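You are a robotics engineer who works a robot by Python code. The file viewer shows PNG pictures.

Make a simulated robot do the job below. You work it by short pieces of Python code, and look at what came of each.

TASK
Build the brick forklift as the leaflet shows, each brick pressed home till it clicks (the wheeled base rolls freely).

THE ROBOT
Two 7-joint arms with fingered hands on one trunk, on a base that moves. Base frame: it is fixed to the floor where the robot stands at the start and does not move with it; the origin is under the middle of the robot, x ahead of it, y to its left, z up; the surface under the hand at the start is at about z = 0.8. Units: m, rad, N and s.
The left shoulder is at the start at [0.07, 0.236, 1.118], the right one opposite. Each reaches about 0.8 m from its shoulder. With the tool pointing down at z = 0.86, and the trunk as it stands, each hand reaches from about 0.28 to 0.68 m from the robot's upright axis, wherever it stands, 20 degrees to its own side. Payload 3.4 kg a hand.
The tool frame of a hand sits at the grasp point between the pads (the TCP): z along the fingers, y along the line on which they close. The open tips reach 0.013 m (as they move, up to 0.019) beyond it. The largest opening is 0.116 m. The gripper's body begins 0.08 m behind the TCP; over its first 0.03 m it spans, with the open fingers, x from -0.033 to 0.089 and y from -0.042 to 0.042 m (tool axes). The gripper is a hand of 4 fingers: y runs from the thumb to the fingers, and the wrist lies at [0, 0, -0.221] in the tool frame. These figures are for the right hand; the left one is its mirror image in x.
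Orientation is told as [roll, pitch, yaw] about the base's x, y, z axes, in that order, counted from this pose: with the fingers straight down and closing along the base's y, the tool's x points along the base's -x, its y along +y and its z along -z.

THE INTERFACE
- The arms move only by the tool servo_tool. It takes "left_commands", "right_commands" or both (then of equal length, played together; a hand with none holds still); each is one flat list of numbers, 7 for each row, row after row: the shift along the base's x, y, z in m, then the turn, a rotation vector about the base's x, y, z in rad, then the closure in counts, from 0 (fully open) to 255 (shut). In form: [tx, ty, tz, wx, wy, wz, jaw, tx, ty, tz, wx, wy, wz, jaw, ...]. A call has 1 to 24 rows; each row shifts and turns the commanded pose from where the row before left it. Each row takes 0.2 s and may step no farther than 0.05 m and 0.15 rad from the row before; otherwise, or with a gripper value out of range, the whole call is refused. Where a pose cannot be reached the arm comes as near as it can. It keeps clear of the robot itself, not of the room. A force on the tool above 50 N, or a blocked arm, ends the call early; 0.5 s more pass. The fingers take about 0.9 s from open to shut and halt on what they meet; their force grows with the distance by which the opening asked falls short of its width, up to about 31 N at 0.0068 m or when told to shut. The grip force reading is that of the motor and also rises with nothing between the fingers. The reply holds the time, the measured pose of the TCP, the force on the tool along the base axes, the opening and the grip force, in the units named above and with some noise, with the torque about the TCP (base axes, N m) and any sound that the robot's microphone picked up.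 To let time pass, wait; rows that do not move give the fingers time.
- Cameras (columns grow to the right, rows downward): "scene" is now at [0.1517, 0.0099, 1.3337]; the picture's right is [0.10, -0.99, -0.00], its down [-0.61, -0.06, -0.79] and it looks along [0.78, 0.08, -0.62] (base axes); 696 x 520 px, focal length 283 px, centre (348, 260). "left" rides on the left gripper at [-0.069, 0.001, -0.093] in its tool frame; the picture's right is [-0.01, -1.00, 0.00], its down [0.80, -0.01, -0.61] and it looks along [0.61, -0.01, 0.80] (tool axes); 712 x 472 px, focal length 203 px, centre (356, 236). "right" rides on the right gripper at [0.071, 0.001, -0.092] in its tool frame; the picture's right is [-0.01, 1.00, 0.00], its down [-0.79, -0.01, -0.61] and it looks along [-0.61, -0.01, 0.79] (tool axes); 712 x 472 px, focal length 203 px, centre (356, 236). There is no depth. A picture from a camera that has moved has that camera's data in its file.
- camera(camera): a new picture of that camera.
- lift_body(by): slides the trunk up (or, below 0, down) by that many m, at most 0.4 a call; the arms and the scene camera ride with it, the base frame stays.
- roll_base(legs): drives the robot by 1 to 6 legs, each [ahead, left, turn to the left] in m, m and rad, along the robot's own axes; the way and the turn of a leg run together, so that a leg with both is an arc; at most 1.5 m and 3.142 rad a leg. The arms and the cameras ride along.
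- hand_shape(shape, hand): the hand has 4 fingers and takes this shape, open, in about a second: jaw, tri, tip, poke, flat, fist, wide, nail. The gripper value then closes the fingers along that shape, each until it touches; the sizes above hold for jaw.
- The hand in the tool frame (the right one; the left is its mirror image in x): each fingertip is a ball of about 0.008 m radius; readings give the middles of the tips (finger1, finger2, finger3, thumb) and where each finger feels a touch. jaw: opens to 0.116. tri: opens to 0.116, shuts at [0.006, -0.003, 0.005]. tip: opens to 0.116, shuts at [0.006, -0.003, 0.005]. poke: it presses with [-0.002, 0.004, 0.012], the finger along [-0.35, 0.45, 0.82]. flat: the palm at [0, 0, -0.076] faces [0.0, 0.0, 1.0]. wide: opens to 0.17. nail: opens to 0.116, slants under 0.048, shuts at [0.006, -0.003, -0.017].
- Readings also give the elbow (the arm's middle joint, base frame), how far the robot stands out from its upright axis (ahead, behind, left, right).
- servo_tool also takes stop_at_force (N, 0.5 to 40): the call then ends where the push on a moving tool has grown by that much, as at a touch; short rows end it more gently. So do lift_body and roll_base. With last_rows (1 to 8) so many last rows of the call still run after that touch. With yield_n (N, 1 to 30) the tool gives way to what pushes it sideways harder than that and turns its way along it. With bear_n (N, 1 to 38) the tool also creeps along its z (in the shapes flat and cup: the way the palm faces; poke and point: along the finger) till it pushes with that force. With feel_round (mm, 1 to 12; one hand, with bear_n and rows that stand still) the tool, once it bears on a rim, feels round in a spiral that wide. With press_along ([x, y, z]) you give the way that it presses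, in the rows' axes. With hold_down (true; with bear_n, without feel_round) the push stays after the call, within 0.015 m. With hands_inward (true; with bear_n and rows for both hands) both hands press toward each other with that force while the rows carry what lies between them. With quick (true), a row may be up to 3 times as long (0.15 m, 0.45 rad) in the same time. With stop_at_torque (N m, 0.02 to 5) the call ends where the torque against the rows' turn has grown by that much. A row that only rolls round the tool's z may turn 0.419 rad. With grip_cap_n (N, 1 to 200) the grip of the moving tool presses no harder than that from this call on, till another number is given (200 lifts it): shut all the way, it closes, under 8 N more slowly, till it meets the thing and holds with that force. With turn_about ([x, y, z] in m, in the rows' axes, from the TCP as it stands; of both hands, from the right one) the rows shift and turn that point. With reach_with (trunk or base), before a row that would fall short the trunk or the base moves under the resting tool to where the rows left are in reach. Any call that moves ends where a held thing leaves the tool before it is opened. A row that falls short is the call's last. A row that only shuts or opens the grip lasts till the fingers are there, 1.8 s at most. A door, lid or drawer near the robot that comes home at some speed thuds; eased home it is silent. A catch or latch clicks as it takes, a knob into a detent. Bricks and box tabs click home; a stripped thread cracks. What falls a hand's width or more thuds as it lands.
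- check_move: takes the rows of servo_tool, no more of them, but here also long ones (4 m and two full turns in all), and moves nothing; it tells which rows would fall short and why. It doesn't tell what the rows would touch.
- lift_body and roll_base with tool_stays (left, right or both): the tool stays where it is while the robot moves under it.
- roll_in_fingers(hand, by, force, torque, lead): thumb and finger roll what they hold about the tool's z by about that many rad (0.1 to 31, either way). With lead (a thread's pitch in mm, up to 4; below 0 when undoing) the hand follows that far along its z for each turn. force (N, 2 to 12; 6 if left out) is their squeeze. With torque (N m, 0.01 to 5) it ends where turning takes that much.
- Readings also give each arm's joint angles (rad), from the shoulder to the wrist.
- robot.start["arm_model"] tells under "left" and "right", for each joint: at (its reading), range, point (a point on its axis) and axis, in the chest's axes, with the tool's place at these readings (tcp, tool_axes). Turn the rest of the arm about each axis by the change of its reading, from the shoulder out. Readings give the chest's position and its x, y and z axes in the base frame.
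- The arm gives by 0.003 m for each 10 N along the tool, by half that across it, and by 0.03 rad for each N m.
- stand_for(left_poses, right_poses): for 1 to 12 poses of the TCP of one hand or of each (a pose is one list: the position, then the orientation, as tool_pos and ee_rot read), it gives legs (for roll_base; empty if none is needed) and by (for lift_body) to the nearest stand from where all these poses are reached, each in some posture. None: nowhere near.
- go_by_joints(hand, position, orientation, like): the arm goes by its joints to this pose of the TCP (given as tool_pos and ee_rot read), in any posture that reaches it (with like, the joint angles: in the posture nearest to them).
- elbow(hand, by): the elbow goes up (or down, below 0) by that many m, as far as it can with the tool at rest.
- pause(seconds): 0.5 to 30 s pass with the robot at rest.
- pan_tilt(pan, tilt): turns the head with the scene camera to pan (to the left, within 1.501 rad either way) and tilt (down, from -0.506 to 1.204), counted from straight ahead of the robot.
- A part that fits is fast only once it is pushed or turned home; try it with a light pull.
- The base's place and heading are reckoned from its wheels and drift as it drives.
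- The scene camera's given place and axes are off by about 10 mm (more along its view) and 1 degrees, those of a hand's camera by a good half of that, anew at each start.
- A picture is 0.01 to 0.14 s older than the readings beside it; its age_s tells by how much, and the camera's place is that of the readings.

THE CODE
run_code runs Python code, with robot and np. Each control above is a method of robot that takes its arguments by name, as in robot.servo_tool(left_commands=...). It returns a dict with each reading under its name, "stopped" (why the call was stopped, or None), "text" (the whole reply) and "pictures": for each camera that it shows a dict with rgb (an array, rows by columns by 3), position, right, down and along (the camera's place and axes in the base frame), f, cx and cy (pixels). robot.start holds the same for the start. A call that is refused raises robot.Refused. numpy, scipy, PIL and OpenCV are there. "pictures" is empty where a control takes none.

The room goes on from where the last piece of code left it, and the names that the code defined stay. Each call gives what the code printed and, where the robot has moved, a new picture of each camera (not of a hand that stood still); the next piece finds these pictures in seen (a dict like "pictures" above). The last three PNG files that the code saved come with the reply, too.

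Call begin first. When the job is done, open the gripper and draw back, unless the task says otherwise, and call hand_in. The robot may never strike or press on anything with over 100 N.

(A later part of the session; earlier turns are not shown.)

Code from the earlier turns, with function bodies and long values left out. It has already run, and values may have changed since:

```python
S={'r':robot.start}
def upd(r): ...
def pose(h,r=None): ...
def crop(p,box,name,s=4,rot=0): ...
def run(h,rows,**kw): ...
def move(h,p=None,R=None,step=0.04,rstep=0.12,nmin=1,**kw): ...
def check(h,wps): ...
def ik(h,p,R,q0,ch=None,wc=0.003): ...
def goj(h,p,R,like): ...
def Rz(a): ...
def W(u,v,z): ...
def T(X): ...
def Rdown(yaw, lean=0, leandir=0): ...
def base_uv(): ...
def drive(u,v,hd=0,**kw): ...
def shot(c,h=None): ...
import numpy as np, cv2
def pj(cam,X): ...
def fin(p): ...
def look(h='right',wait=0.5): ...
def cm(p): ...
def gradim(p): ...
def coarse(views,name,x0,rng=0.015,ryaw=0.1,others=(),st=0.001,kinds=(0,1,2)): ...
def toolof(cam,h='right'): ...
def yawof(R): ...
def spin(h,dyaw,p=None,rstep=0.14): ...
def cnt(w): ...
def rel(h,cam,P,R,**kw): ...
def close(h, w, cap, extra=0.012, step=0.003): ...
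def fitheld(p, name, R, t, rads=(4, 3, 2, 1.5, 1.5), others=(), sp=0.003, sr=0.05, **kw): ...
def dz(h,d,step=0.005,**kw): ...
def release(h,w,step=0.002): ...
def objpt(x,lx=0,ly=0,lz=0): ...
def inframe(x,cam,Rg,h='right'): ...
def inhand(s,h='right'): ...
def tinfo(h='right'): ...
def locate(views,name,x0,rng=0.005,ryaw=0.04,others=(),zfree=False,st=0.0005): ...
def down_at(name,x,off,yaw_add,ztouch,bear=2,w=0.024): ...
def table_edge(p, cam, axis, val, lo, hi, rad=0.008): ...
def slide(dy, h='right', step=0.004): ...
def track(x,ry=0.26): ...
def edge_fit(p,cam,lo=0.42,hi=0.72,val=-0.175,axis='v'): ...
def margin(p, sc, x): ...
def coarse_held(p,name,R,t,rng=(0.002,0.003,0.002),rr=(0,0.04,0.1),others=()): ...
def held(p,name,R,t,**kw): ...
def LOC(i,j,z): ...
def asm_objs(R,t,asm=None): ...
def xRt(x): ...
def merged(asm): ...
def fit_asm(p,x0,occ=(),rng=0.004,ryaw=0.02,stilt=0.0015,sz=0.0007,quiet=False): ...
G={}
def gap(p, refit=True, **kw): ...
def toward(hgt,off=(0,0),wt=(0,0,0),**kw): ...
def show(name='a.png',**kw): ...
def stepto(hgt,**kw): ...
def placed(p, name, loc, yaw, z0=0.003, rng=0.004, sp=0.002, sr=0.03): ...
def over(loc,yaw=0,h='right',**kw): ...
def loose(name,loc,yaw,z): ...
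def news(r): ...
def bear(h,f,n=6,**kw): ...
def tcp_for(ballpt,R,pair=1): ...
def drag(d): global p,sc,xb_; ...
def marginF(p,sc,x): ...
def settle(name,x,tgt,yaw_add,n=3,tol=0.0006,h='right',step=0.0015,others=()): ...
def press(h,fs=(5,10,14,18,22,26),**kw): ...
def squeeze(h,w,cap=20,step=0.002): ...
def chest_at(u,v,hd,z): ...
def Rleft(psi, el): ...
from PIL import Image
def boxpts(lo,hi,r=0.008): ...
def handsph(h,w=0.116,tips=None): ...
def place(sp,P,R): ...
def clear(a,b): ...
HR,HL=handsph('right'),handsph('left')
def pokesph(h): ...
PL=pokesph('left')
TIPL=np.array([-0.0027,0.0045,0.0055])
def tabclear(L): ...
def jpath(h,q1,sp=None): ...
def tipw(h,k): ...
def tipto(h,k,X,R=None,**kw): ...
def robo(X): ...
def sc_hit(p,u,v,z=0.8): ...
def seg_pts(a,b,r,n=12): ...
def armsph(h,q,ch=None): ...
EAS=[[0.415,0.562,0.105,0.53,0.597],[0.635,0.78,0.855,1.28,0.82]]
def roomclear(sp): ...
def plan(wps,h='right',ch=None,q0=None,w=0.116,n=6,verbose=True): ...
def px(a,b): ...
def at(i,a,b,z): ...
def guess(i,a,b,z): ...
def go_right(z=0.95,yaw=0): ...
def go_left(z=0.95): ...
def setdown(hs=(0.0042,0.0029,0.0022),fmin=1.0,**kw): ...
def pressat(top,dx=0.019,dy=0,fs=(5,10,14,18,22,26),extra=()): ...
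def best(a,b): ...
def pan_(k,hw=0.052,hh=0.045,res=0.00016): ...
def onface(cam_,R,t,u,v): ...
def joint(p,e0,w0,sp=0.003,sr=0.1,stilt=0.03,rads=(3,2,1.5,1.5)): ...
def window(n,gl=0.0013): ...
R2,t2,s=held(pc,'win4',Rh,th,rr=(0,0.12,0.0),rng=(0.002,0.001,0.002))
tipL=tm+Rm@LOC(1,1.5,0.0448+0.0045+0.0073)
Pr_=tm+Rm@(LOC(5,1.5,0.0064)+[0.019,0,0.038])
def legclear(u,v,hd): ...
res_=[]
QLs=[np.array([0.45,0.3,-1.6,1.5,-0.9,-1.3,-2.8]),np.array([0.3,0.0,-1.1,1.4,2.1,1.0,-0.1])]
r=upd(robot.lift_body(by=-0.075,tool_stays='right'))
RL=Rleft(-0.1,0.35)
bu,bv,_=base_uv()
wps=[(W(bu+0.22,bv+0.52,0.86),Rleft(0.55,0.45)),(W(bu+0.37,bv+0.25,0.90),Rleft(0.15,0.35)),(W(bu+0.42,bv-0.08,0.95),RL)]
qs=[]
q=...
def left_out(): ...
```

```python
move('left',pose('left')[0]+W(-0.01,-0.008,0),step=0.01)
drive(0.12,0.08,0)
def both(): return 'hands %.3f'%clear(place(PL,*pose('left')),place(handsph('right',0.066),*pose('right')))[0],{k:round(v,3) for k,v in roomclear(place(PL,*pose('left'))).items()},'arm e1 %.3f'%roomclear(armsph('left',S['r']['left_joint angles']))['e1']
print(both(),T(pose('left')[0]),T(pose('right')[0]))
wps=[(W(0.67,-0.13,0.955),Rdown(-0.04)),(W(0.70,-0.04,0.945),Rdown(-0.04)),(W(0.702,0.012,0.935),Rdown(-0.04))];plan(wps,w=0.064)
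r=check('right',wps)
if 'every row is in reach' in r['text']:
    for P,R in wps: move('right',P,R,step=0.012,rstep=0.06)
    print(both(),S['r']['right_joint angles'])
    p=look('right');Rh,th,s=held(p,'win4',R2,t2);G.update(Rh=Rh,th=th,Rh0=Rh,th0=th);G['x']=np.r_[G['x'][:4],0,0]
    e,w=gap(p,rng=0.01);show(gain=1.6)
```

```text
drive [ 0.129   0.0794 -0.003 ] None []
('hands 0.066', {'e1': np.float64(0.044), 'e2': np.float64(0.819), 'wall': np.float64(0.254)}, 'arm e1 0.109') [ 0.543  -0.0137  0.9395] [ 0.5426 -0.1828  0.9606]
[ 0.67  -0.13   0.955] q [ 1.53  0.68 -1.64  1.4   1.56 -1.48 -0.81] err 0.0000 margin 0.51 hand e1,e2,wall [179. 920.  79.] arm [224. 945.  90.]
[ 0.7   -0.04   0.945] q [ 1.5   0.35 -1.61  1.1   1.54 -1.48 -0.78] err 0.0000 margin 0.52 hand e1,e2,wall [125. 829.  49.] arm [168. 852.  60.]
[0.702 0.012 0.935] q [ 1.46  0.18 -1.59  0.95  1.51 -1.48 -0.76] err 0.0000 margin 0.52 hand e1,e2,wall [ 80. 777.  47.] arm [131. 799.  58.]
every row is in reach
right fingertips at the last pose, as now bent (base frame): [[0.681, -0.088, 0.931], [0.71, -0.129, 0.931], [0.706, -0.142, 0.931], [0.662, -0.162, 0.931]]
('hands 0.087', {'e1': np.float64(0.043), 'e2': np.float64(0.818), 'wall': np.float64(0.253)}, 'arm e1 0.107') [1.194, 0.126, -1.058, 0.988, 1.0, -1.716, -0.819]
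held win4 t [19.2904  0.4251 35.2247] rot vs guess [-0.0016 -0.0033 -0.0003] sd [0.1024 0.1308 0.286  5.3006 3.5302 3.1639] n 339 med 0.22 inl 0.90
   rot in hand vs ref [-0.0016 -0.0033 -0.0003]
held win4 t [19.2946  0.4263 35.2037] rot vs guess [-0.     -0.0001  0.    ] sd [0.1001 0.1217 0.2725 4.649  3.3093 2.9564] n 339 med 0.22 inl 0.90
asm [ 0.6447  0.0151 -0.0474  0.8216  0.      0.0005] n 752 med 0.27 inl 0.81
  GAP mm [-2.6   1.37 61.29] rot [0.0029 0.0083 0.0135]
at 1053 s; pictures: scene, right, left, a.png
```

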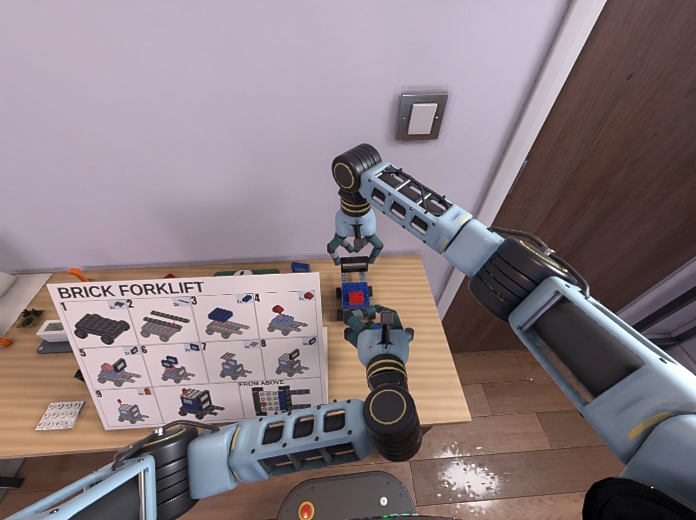

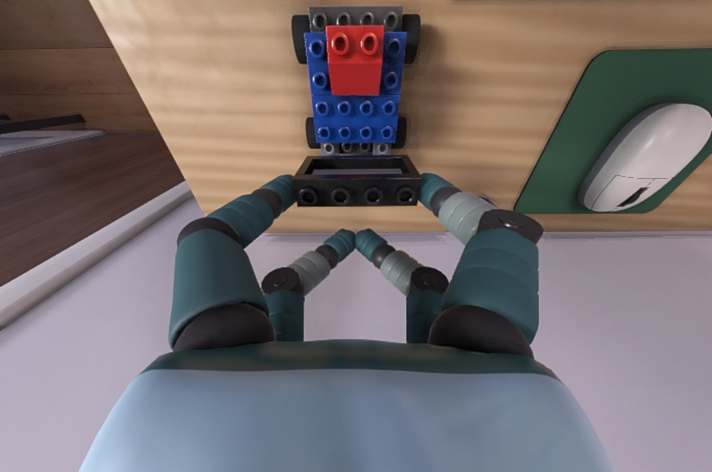

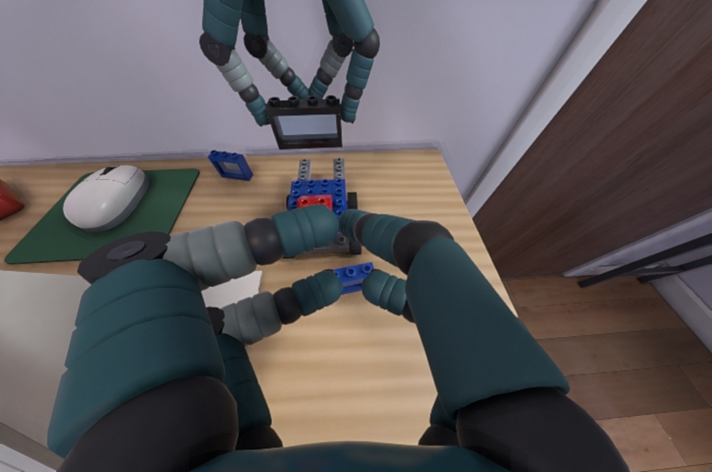

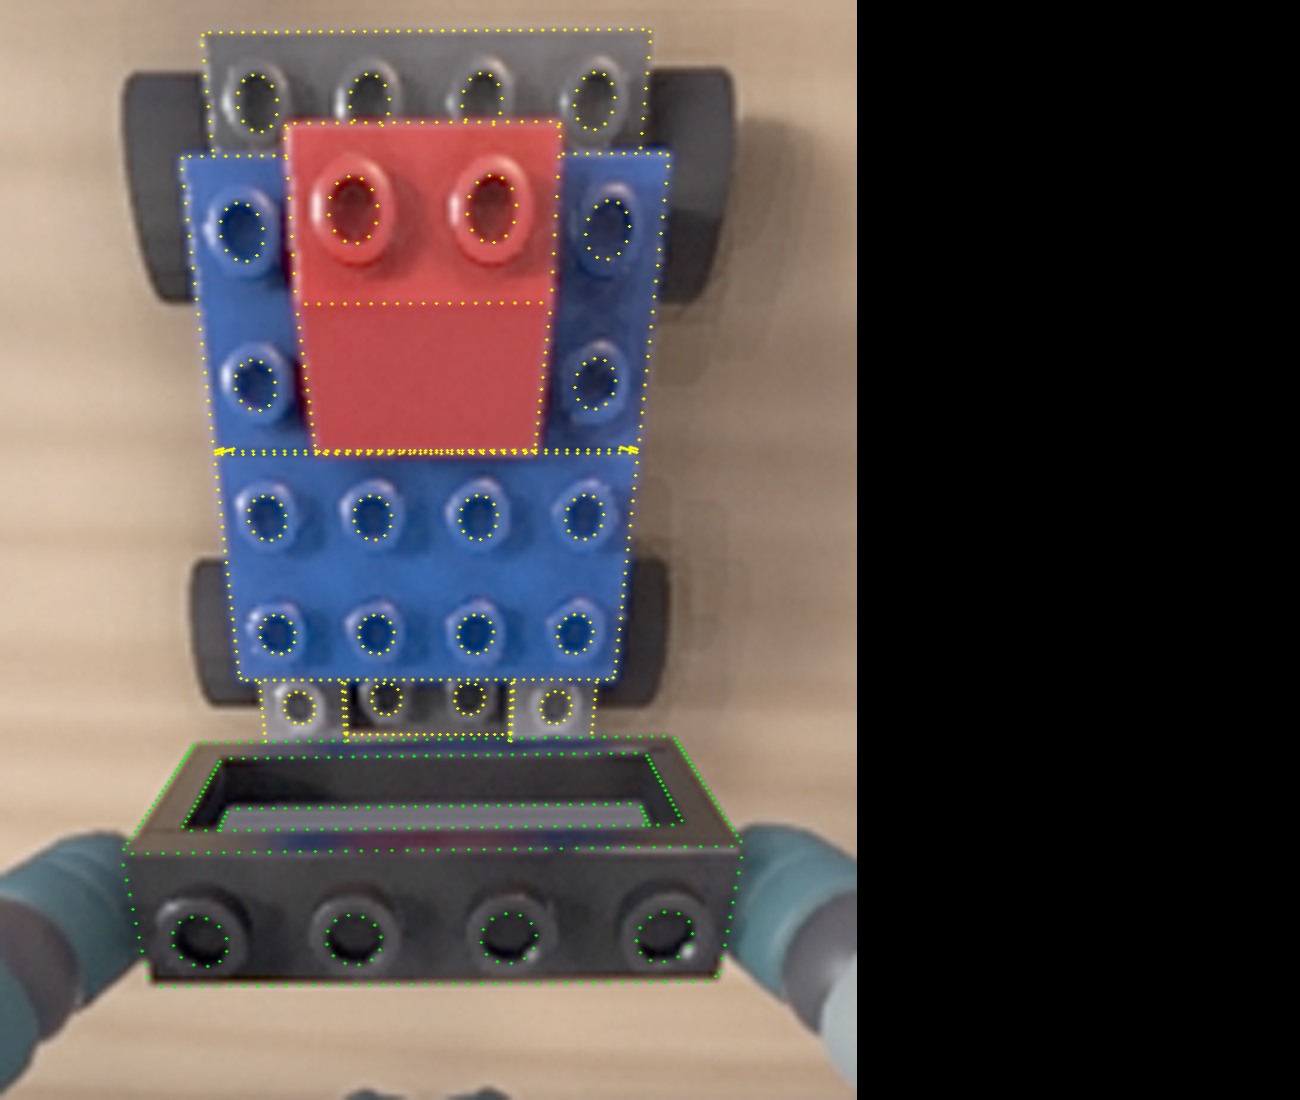

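```python
Rm,tm=xRt(G['x']);tipL=tm+Rm@LOC(1,1.5,0.0448+0.0045+0.0073)
print(S['r']['left_fingertips'])
tipto('left',3,tipL+W(-0.02,0,0.03),RL,step=0.01,stop_at_force=3)
tipto('left',3,tipL+W(0,0,0.008),RL,step=0.004,stop_at_force=3);upd(robot.pause(seconds=0.5))
print(both(),1000*Rm.T@(tipw('left',3)-tipL),S['r']['left_joint angles'])
def mark(p,X,box,name,s=5,r=0.0082):
    c=cm(p);im=cv2.resize(p['rgb'][box[1]:box[3],box[0]:box[2]],None,fx=s,fy=s,interpolation=cv2.INTER_CUBIC);im=(255*(im/255.)**0.7).astype(np.uint8)
    for x_ in np.atleast_2d(X):
        uv=pj(c,x_);cv2.circle(im,(int((uv[0]-box[0]+.5)*s),int((uv[1]-box[1]+.5)*s)),int(s*r*c[2]/((x_-c[1])@c[0])[2]),(255,255,0),1)
    Image.fromarray(im).save(name)
p=look('right');mark(p,tipw('left',3),(250,0,460,170),'a.png');pl=shot('left');crop(pl,(220,60,500,330),'b.png',4)
```

```text
[[-0.0185, 0.0129, -0.0208], [0.0194, 0.0129, -0.0217], [0.0192, -0.0119, -0.0206], [-0.001, 0.0003, 0.0058]]
('hands 0.046', {'e1': np.float64(0.015), 'e2': np.float64(0.777), 'wall': np.float64(0.182)}, 'arm e1 0.051') [ 0.1032 -1.1796  6.9019] [0.49, 0.171, -1.36, 1.705, 2.461, 1.309, -0.169]
at 1059 s; pictures: scene, left, a.png, b.png
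```

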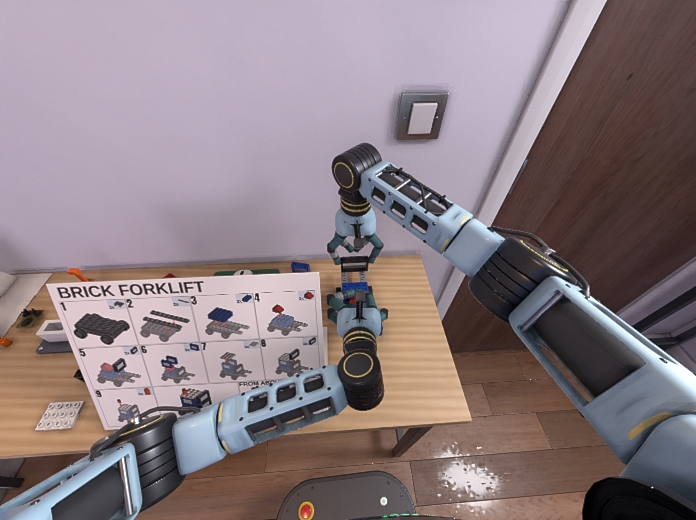

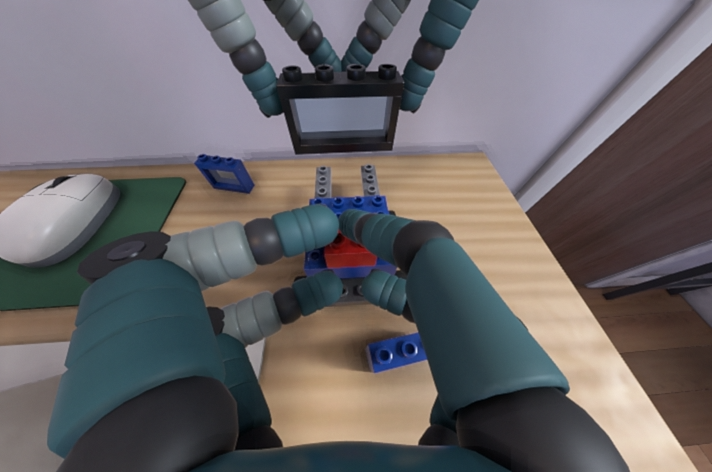

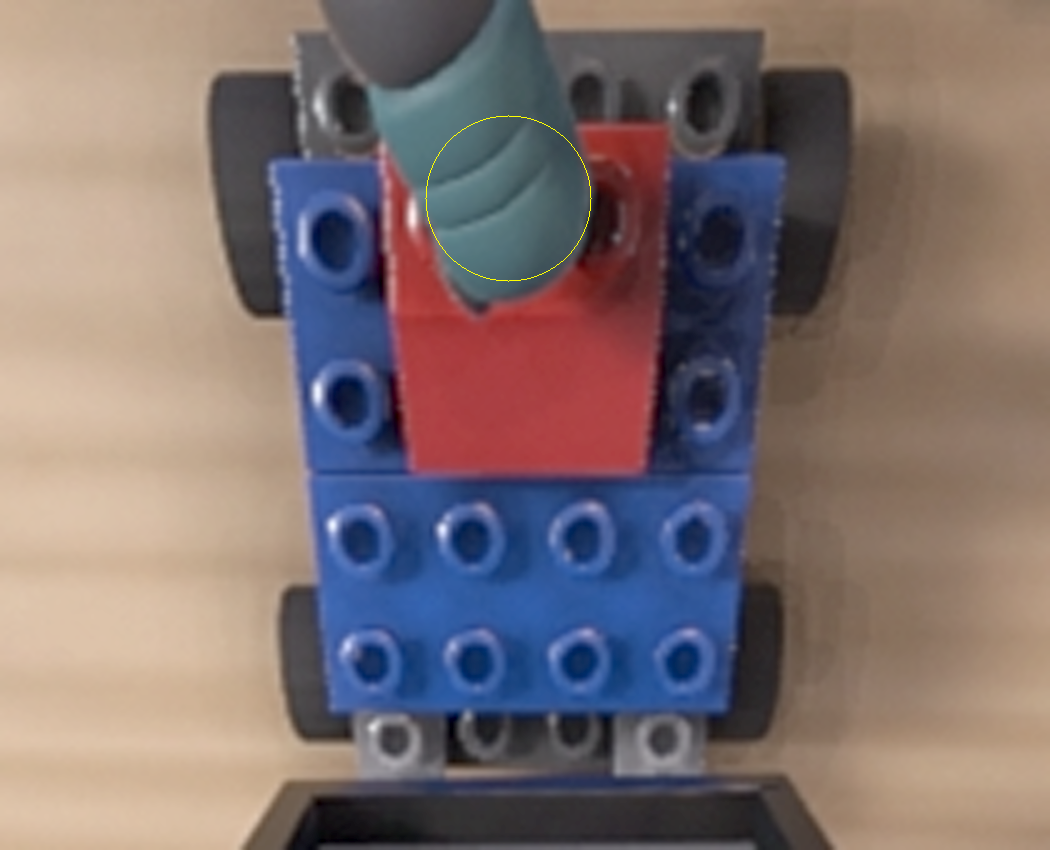

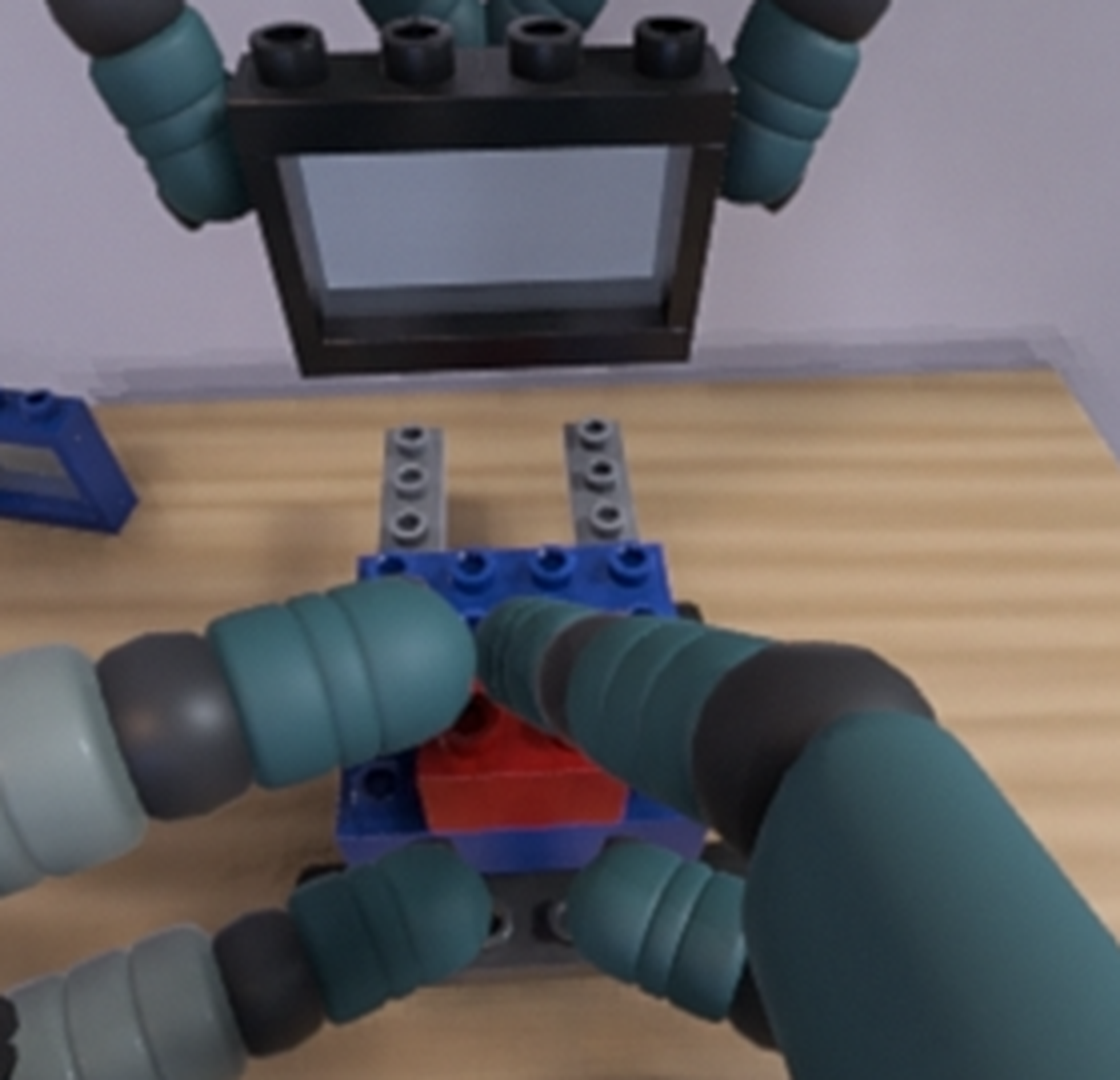

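```python
def lhold(f=4.5,n=14):
    for k in range(n):
        r=run('left',[[0,0,-0.0005,0,0,0,0]]*2+[[0]*7]*3);F=r.get('left_mean force',r['left_wrist_force'])
        print(k,np.round(1000*Rm.T@(tipw('left',3)-tipL),1),np.round(T(F),1),r.get('left_touch'))
        if F[2]>f: break
tipto('left',3,tipL+W(0,0,0.002),step=0.002);lhold()
p=look('right');print(S['r']['left_mean force']);e,w=gap(p,rng=0.004);mark(p,tipw('left',3),(250,0,460,170),'a.png')
```

```text
0 [1.2 1.3 2.8] [-0.1 -0.  -0. ] None
1 [0.8 1.3 1.7] [ 0.2 -0.1  0.3] None
2 [ 1.7  1.9 -0.6] [-0.4 -0.5  0.7] [None, None, None, [0.0054, -0.0003, 0.0082]]
3 [ 1.4  1.8 -0.5] [-0.3 -0.2  1.9] [None, None, None, [0.0055, -0.0016, 0.0073]]
4 [ 1.1  2.3 -0.3] [-0.   0.3  3. ] [None, None, None, [0.0042, -0.0037, 0.0077]]
5 [-0.2  2.1 -0.7] [-0.   0.2  5.6] [None, None, None, [0.0042, -0.0027, 0.0083]]
[0.2, -0.07, 5.64]
held win4 t [19.2816  0.4256 35.2036] rot vs guess [-0.0003 -0.0009  0.0001] sd [0.1005 0.1223 0.2733 4.6963 3.3085 2.9602] n 339 med 0.22 inl 0.91
asm [ 0.6415  0.0153 -0.0493  0.8216 -0.      0.0001] n 733 med 0.28 inl 0.82
  GAP mm [ 0.27  1.53 61.54] rot [0.003  0.0076 0.0155]
at 1068 s; pictures: scene, left, a.png
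```

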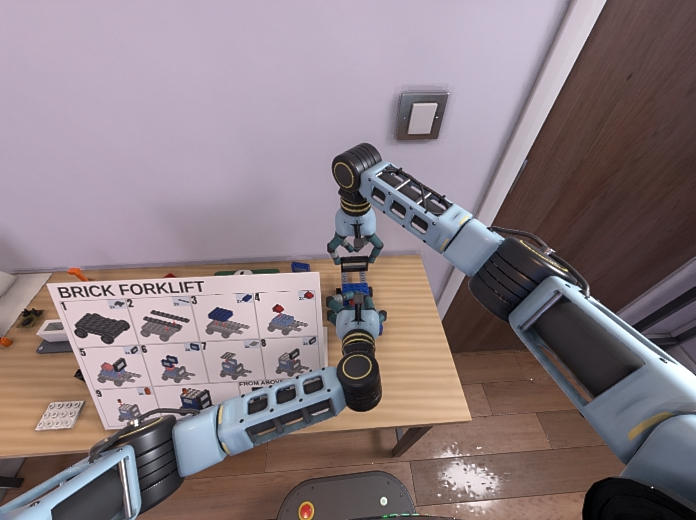

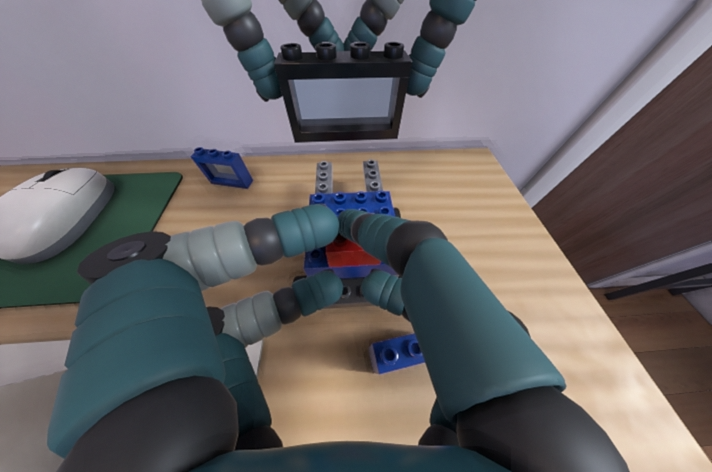

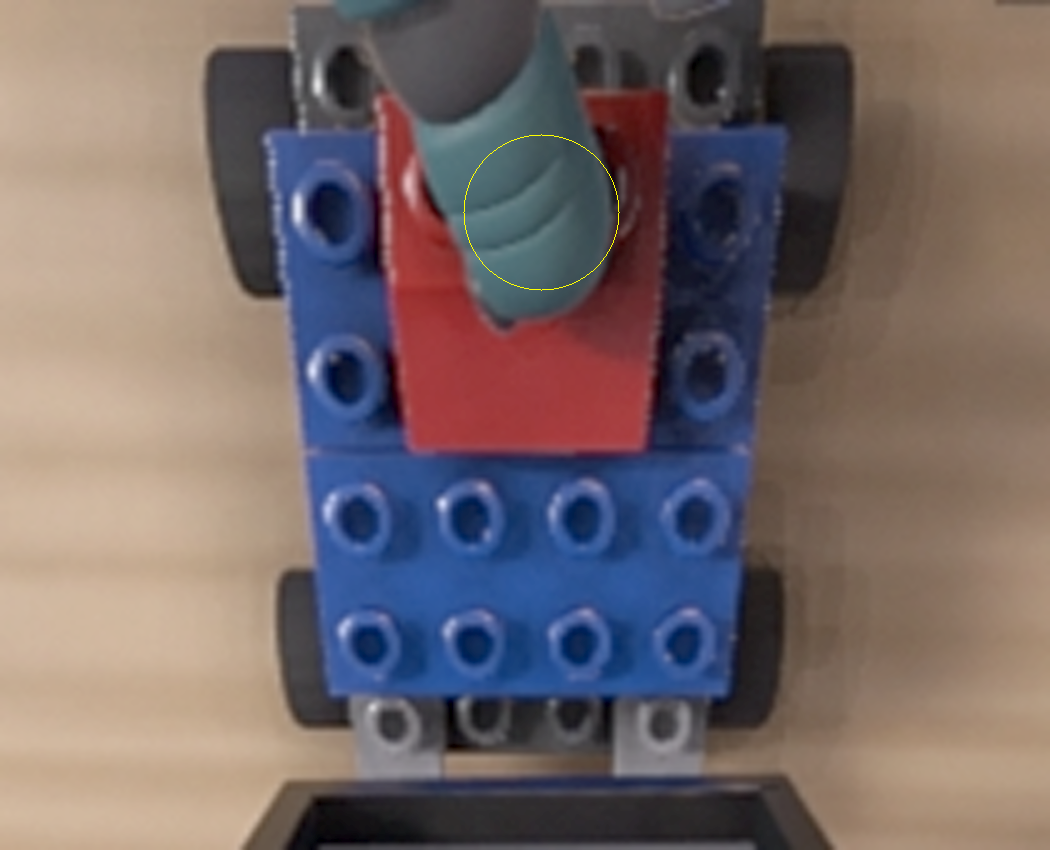

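```python
def lf(): return np.round(T(S['r'].get('left_mean force',S['r']['left_wrist_force'])),1)
toward(0.03,off=(0.003,0),step=0.005,stop_at_force=3);gap(look('right'),rng=0.004,ryaw=0.02);print(lf(),both())
toward(0.008,off=(0.003,0),step=0.002,stop_at_force=2);gap(look('right'),rng=0.003,ryaw=0.02);print(lf(),both())
stepto(0.0065,off=(0.001,0));e,w=stepto(0.0057,off=(0.0002,0));print(lf());show(gain=1.8)
```

```text
held win4 t [19.3032  0.4356 35.2078] rot vs guess [0.     0.0006 0.0001] sd [0.1017 0.1217 0.2725 4.6795 3.3341 2.9841] n 338 med 0.24 inl 0.91
asm [ 0.641   0.0157 -0.0465  0.8209  0.0001  0.    ] n 706 med 0.29 inl 0.78
  GAP mm [ 3.54 -0.61 29.72] rot [ 0.0025  0.0065 -0.0016]
[0.1 0.5 5.4] ('hands 0.047', {'e1': np.float64(0.012), 'e2': np.float64(0.773), 'wall': np.float64(0.182)}, 'arm e1 0.046')
held win4 t [19.2755  0.3957 35.2594] rot vs guess [ 0.0007  0.0005 -0.0005] sd [0.1175 0.145  0.2913 5.1801 3.5055 3.2709] n 306 med 0.25 inl 0.87
asm [ 0.6405  0.0151 -0.045   0.8215  0.0001  0.    ] n 618 med 0.29 inl 0.82
  GAP mm [2.66 0.03 7.72] rot [ 0.0011 -0.     -0.0023]
[0.4 0.7 5.2] ('hands 0.039', {'e1': np.float64(0.011), 'e2': np.float64(0.773), 'wall': np.float64(0.182)}, 'arm e1 0.046')
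held win4 t [19.2854  0.3966 35.2597] rot vs guess [-0.      0.0002  0.    ] sd [0.1383 0.1488 0.2916 5.2158 4.0972 3.3961] n 264 med 0.26 inl 0.82
asm [ 0.6403  0.0157 -0.0466  0.8209  0.      0.0003] n 594 med 0.28 inl 0.82
  GAP mm [2.11 0.13 6.93] rot [ 0.0005 -0.0013 -0.0017]
  F [0.15, 0.36, -0.38] M [0.01, 0.0, 0.01]
held win4 t [19.3022  0.4276 35.2658] rot vs guess [-0.0001 -0.0001 -0.0003] sd [0.1353 0.1421 0.2816 5.1761 4.12   3.3733] n 248 med 0.22 inl 0.89
asm [ 0.6376  0.0148 -0.0462  0.8212  0.      0.    ] n 378 med 0.39 inl 0.61
  GAP mm [ 1.34 -0.84  5.41] rot [-0.0082  0.002   0.0068]
  F [-0.29, 0.0, 0.18] M [0.02, 0.0, 0.01]
[ 0.7  0.  -0.2]
at 1077 s; pictures: scene, right, a.png
```

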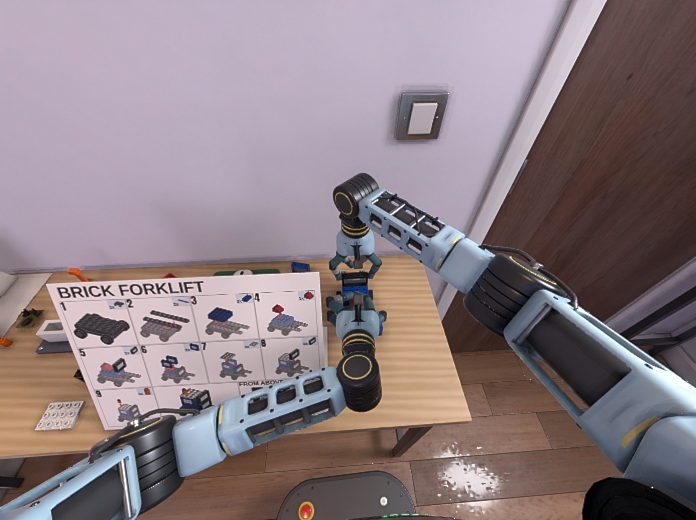

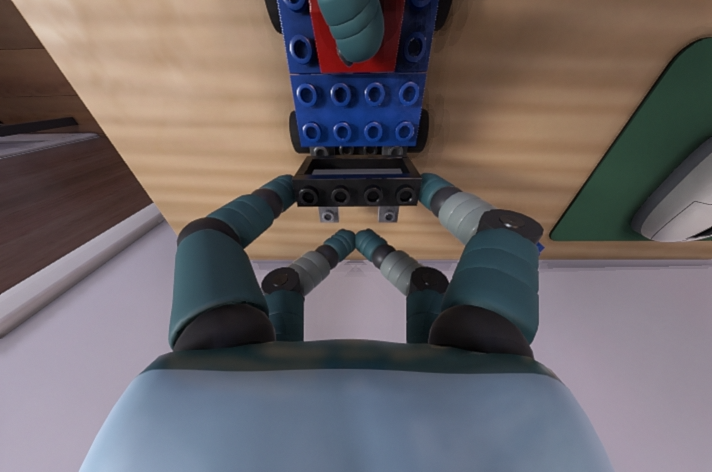

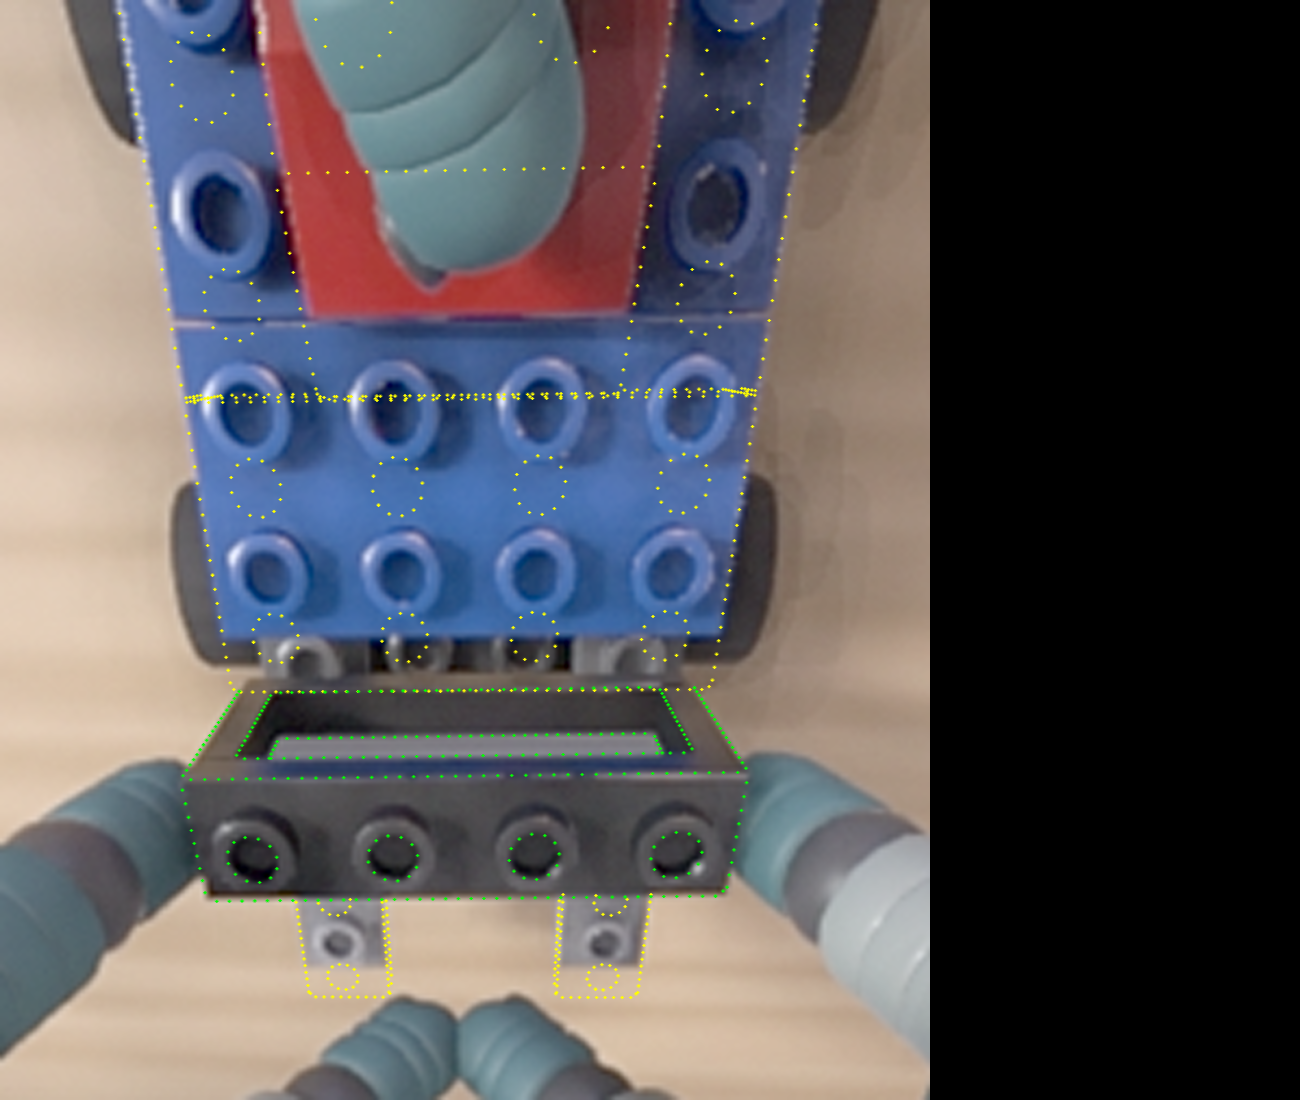

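```python
dz('right',0.05,step=0.006);dz('left',0.012,step=0.003)
run('left',[list(W(-0.004,-0.001,0.001))+[0,0,0,0]]*6)
p=look('right');G['x'][0]=0.63;e,w=gap(p,rng=0.008);show(gain=1.5);pl=shot('left');crop(pl,(220,150,500,400),'b.png',4)
```

```text
held win4 t [19.2736  0.4091 35.2811] rot vs guess [-0.0003 -0.0004  0.0006] sd [0.1017 0.123  0.2742 4.7382 3.3358 2.9751] n 333 med 0.22 inl 0.90
asm [ 0.6315  0.0145 -0.0489  0.8212 -0.      0.0004] n 753 med 0.26 inl 0.84
  GAP mm [ 8.47 -0.95 54.46] rot [-0.0082  0.0005  0.0078]
at 1083 s; pictures: scene, right, left, a.png, b.png
```

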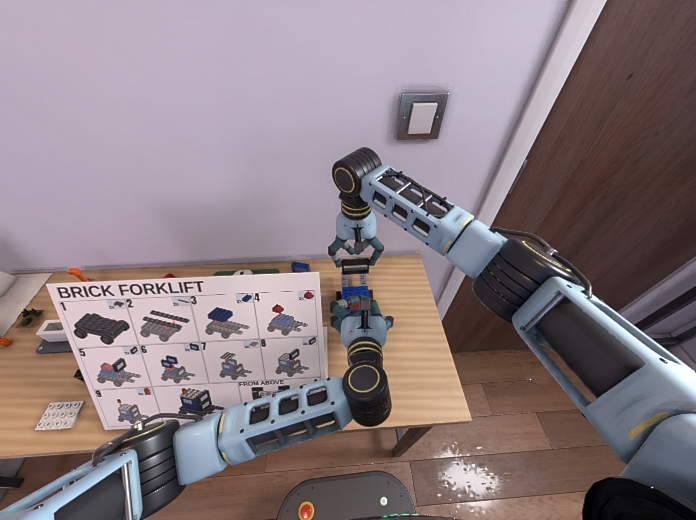

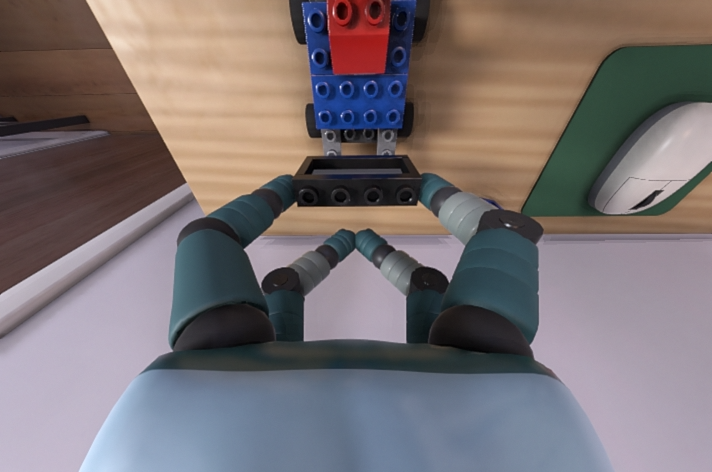

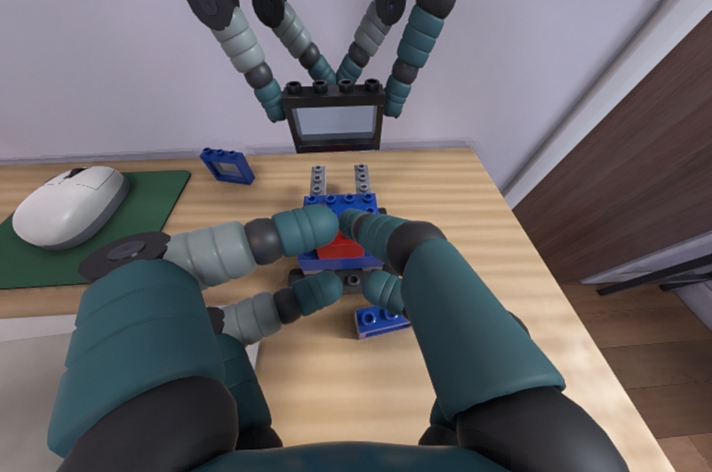

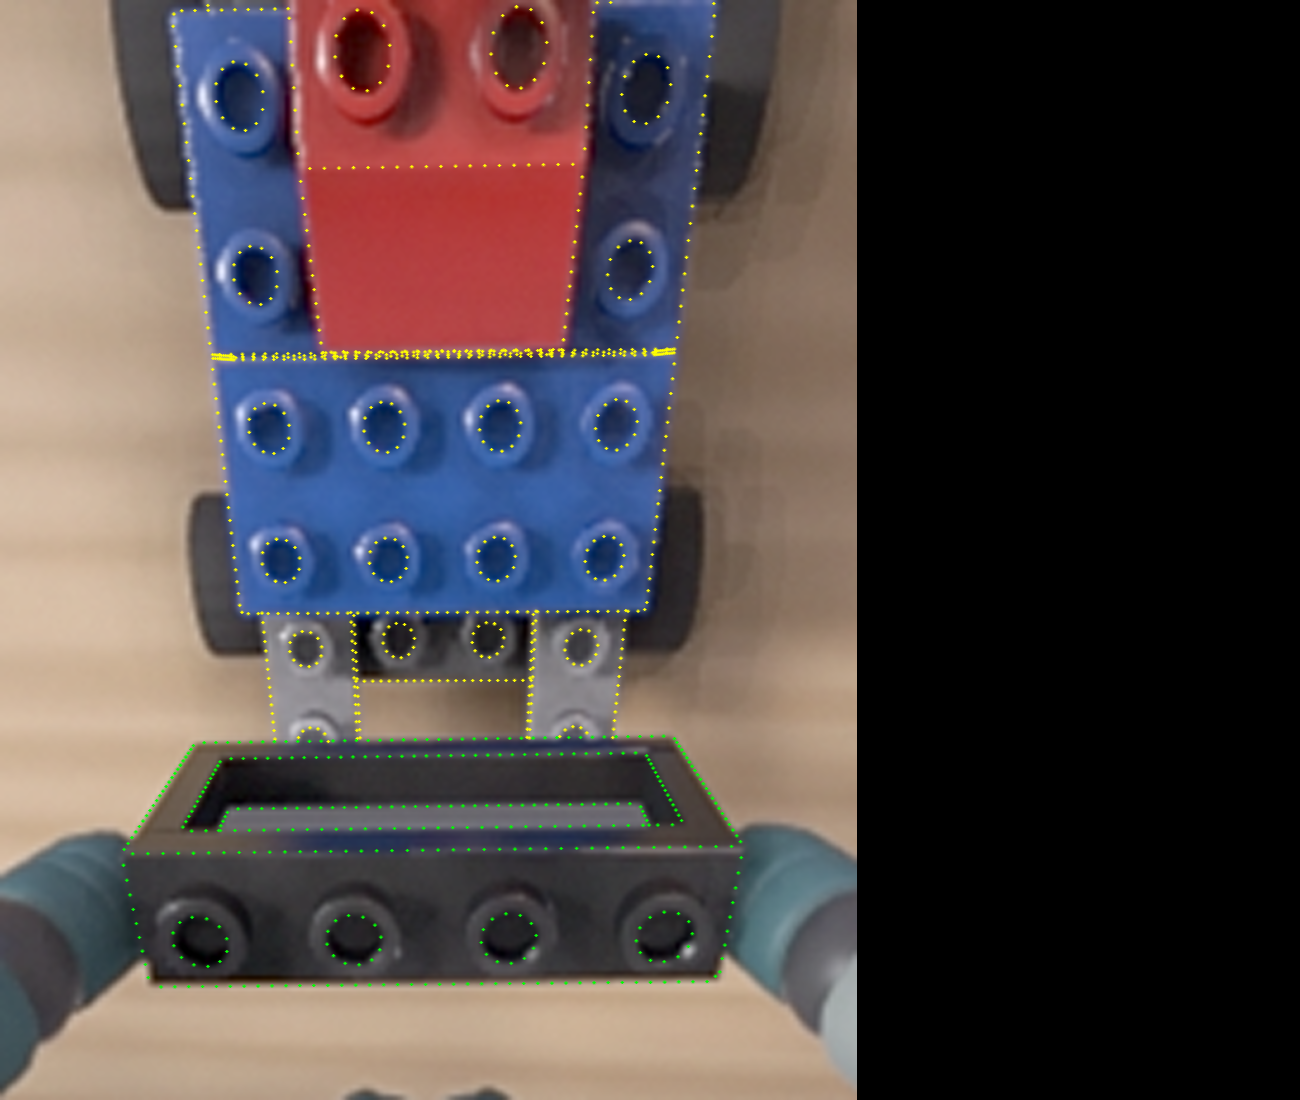

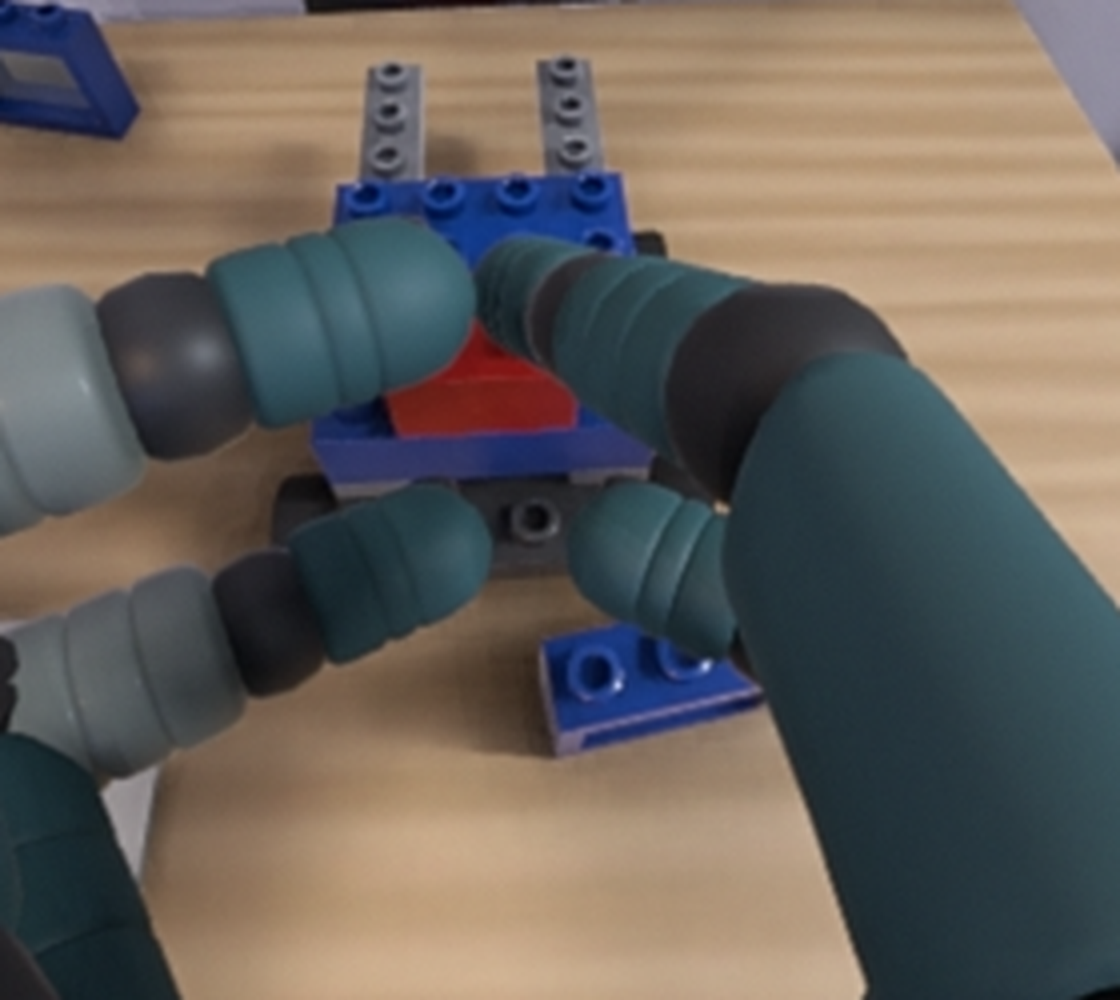

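```python
Rm,tm=xRt(G['x']);tipL=tm+Rm@(LOC(1,1,0.0448+0.0045+0.008)+[-0.0007,-0.0005,0])
tipto('left',3,tipL+W(0,0,0.007),RL,step=0.003,stop_at_force=3);upd(robot.pause(seconds=0.5))
tipto('left',3,tipL+W(0,0,0.0025),step=0.0015);upd(robot.pause(seconds=0.5));print(1000*Rm.T@(tipw('left',3)-tipL))
tipto('left',3,tipL+W(0,0,0.0015),step=0.0015)
lhold(3)
run('left',[list(Rm@np.array([0.002,0,0]))+[0,0,0,0]]*10+[[0]*7]*2);G['x'][:2]+=T(Rm@np.array([0.02,0,0]))[:2]
for k in range(3):
    p=look('right',wait=2.5);G['x'],s,info=fit_asm(p,G['x'],rng=0.004);Rm,tm=xRt(G['x']);print('  tip-stud',np.round(1000*(Rm.T@(tipw('left',3)-tm)-LOC(1,1,0.0448+0.0045+0.008)),1),lf())
mark(p,tipw('left',3),(250,0,460,170),'a.png');print(both())
```

```text
[-0.262   2.0586  3.3039]
0 [ 0.8 -0.1  1.3] [ 0.2 -0.   0.2] None
1 [-2.2 -0.2  0. ] [-0.  -0.3  1.5] [None, None, None, [0.0059, 0.0002, 0.0082]]
2 [ 0.9  1.5 -1. ] [-0.  -0.3  4.8] [None, None, None, [0.0053, 0.0, 0.0079]]
asm [ 0.6501  0.0144 -0.0457  0.8204 -0.      0.0002] n 674 med 0.29 inl 0.73
  tip-stud [ 1.7 -1.7 -0.4] [-0.1  0.   4.4]
asm [ 0.6497  0.0144 -0.0447  0.8205 -0.0001  0.    ] n 662 med 0.32 inl 0.77
  tip-stud [ 0.5  0.5 -0.4] [0.2 0.  3.7]
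asm [ 0.6502  0.0145 -0.0464  0.8205 -0.      0.0003] n 667 med 0.31 inl 0.74
  tip-stud [-0.5 -0.5  0.4] [-0.1 -0.4  4.4]
('hands 0.037', {'e1': np.float64(0.023), 'e2': np.float64(0.784), 'wall': np.float64(0.178)}, 'arm e1 0.047')
at 1101 s; pictures: scene, left, a.png
```

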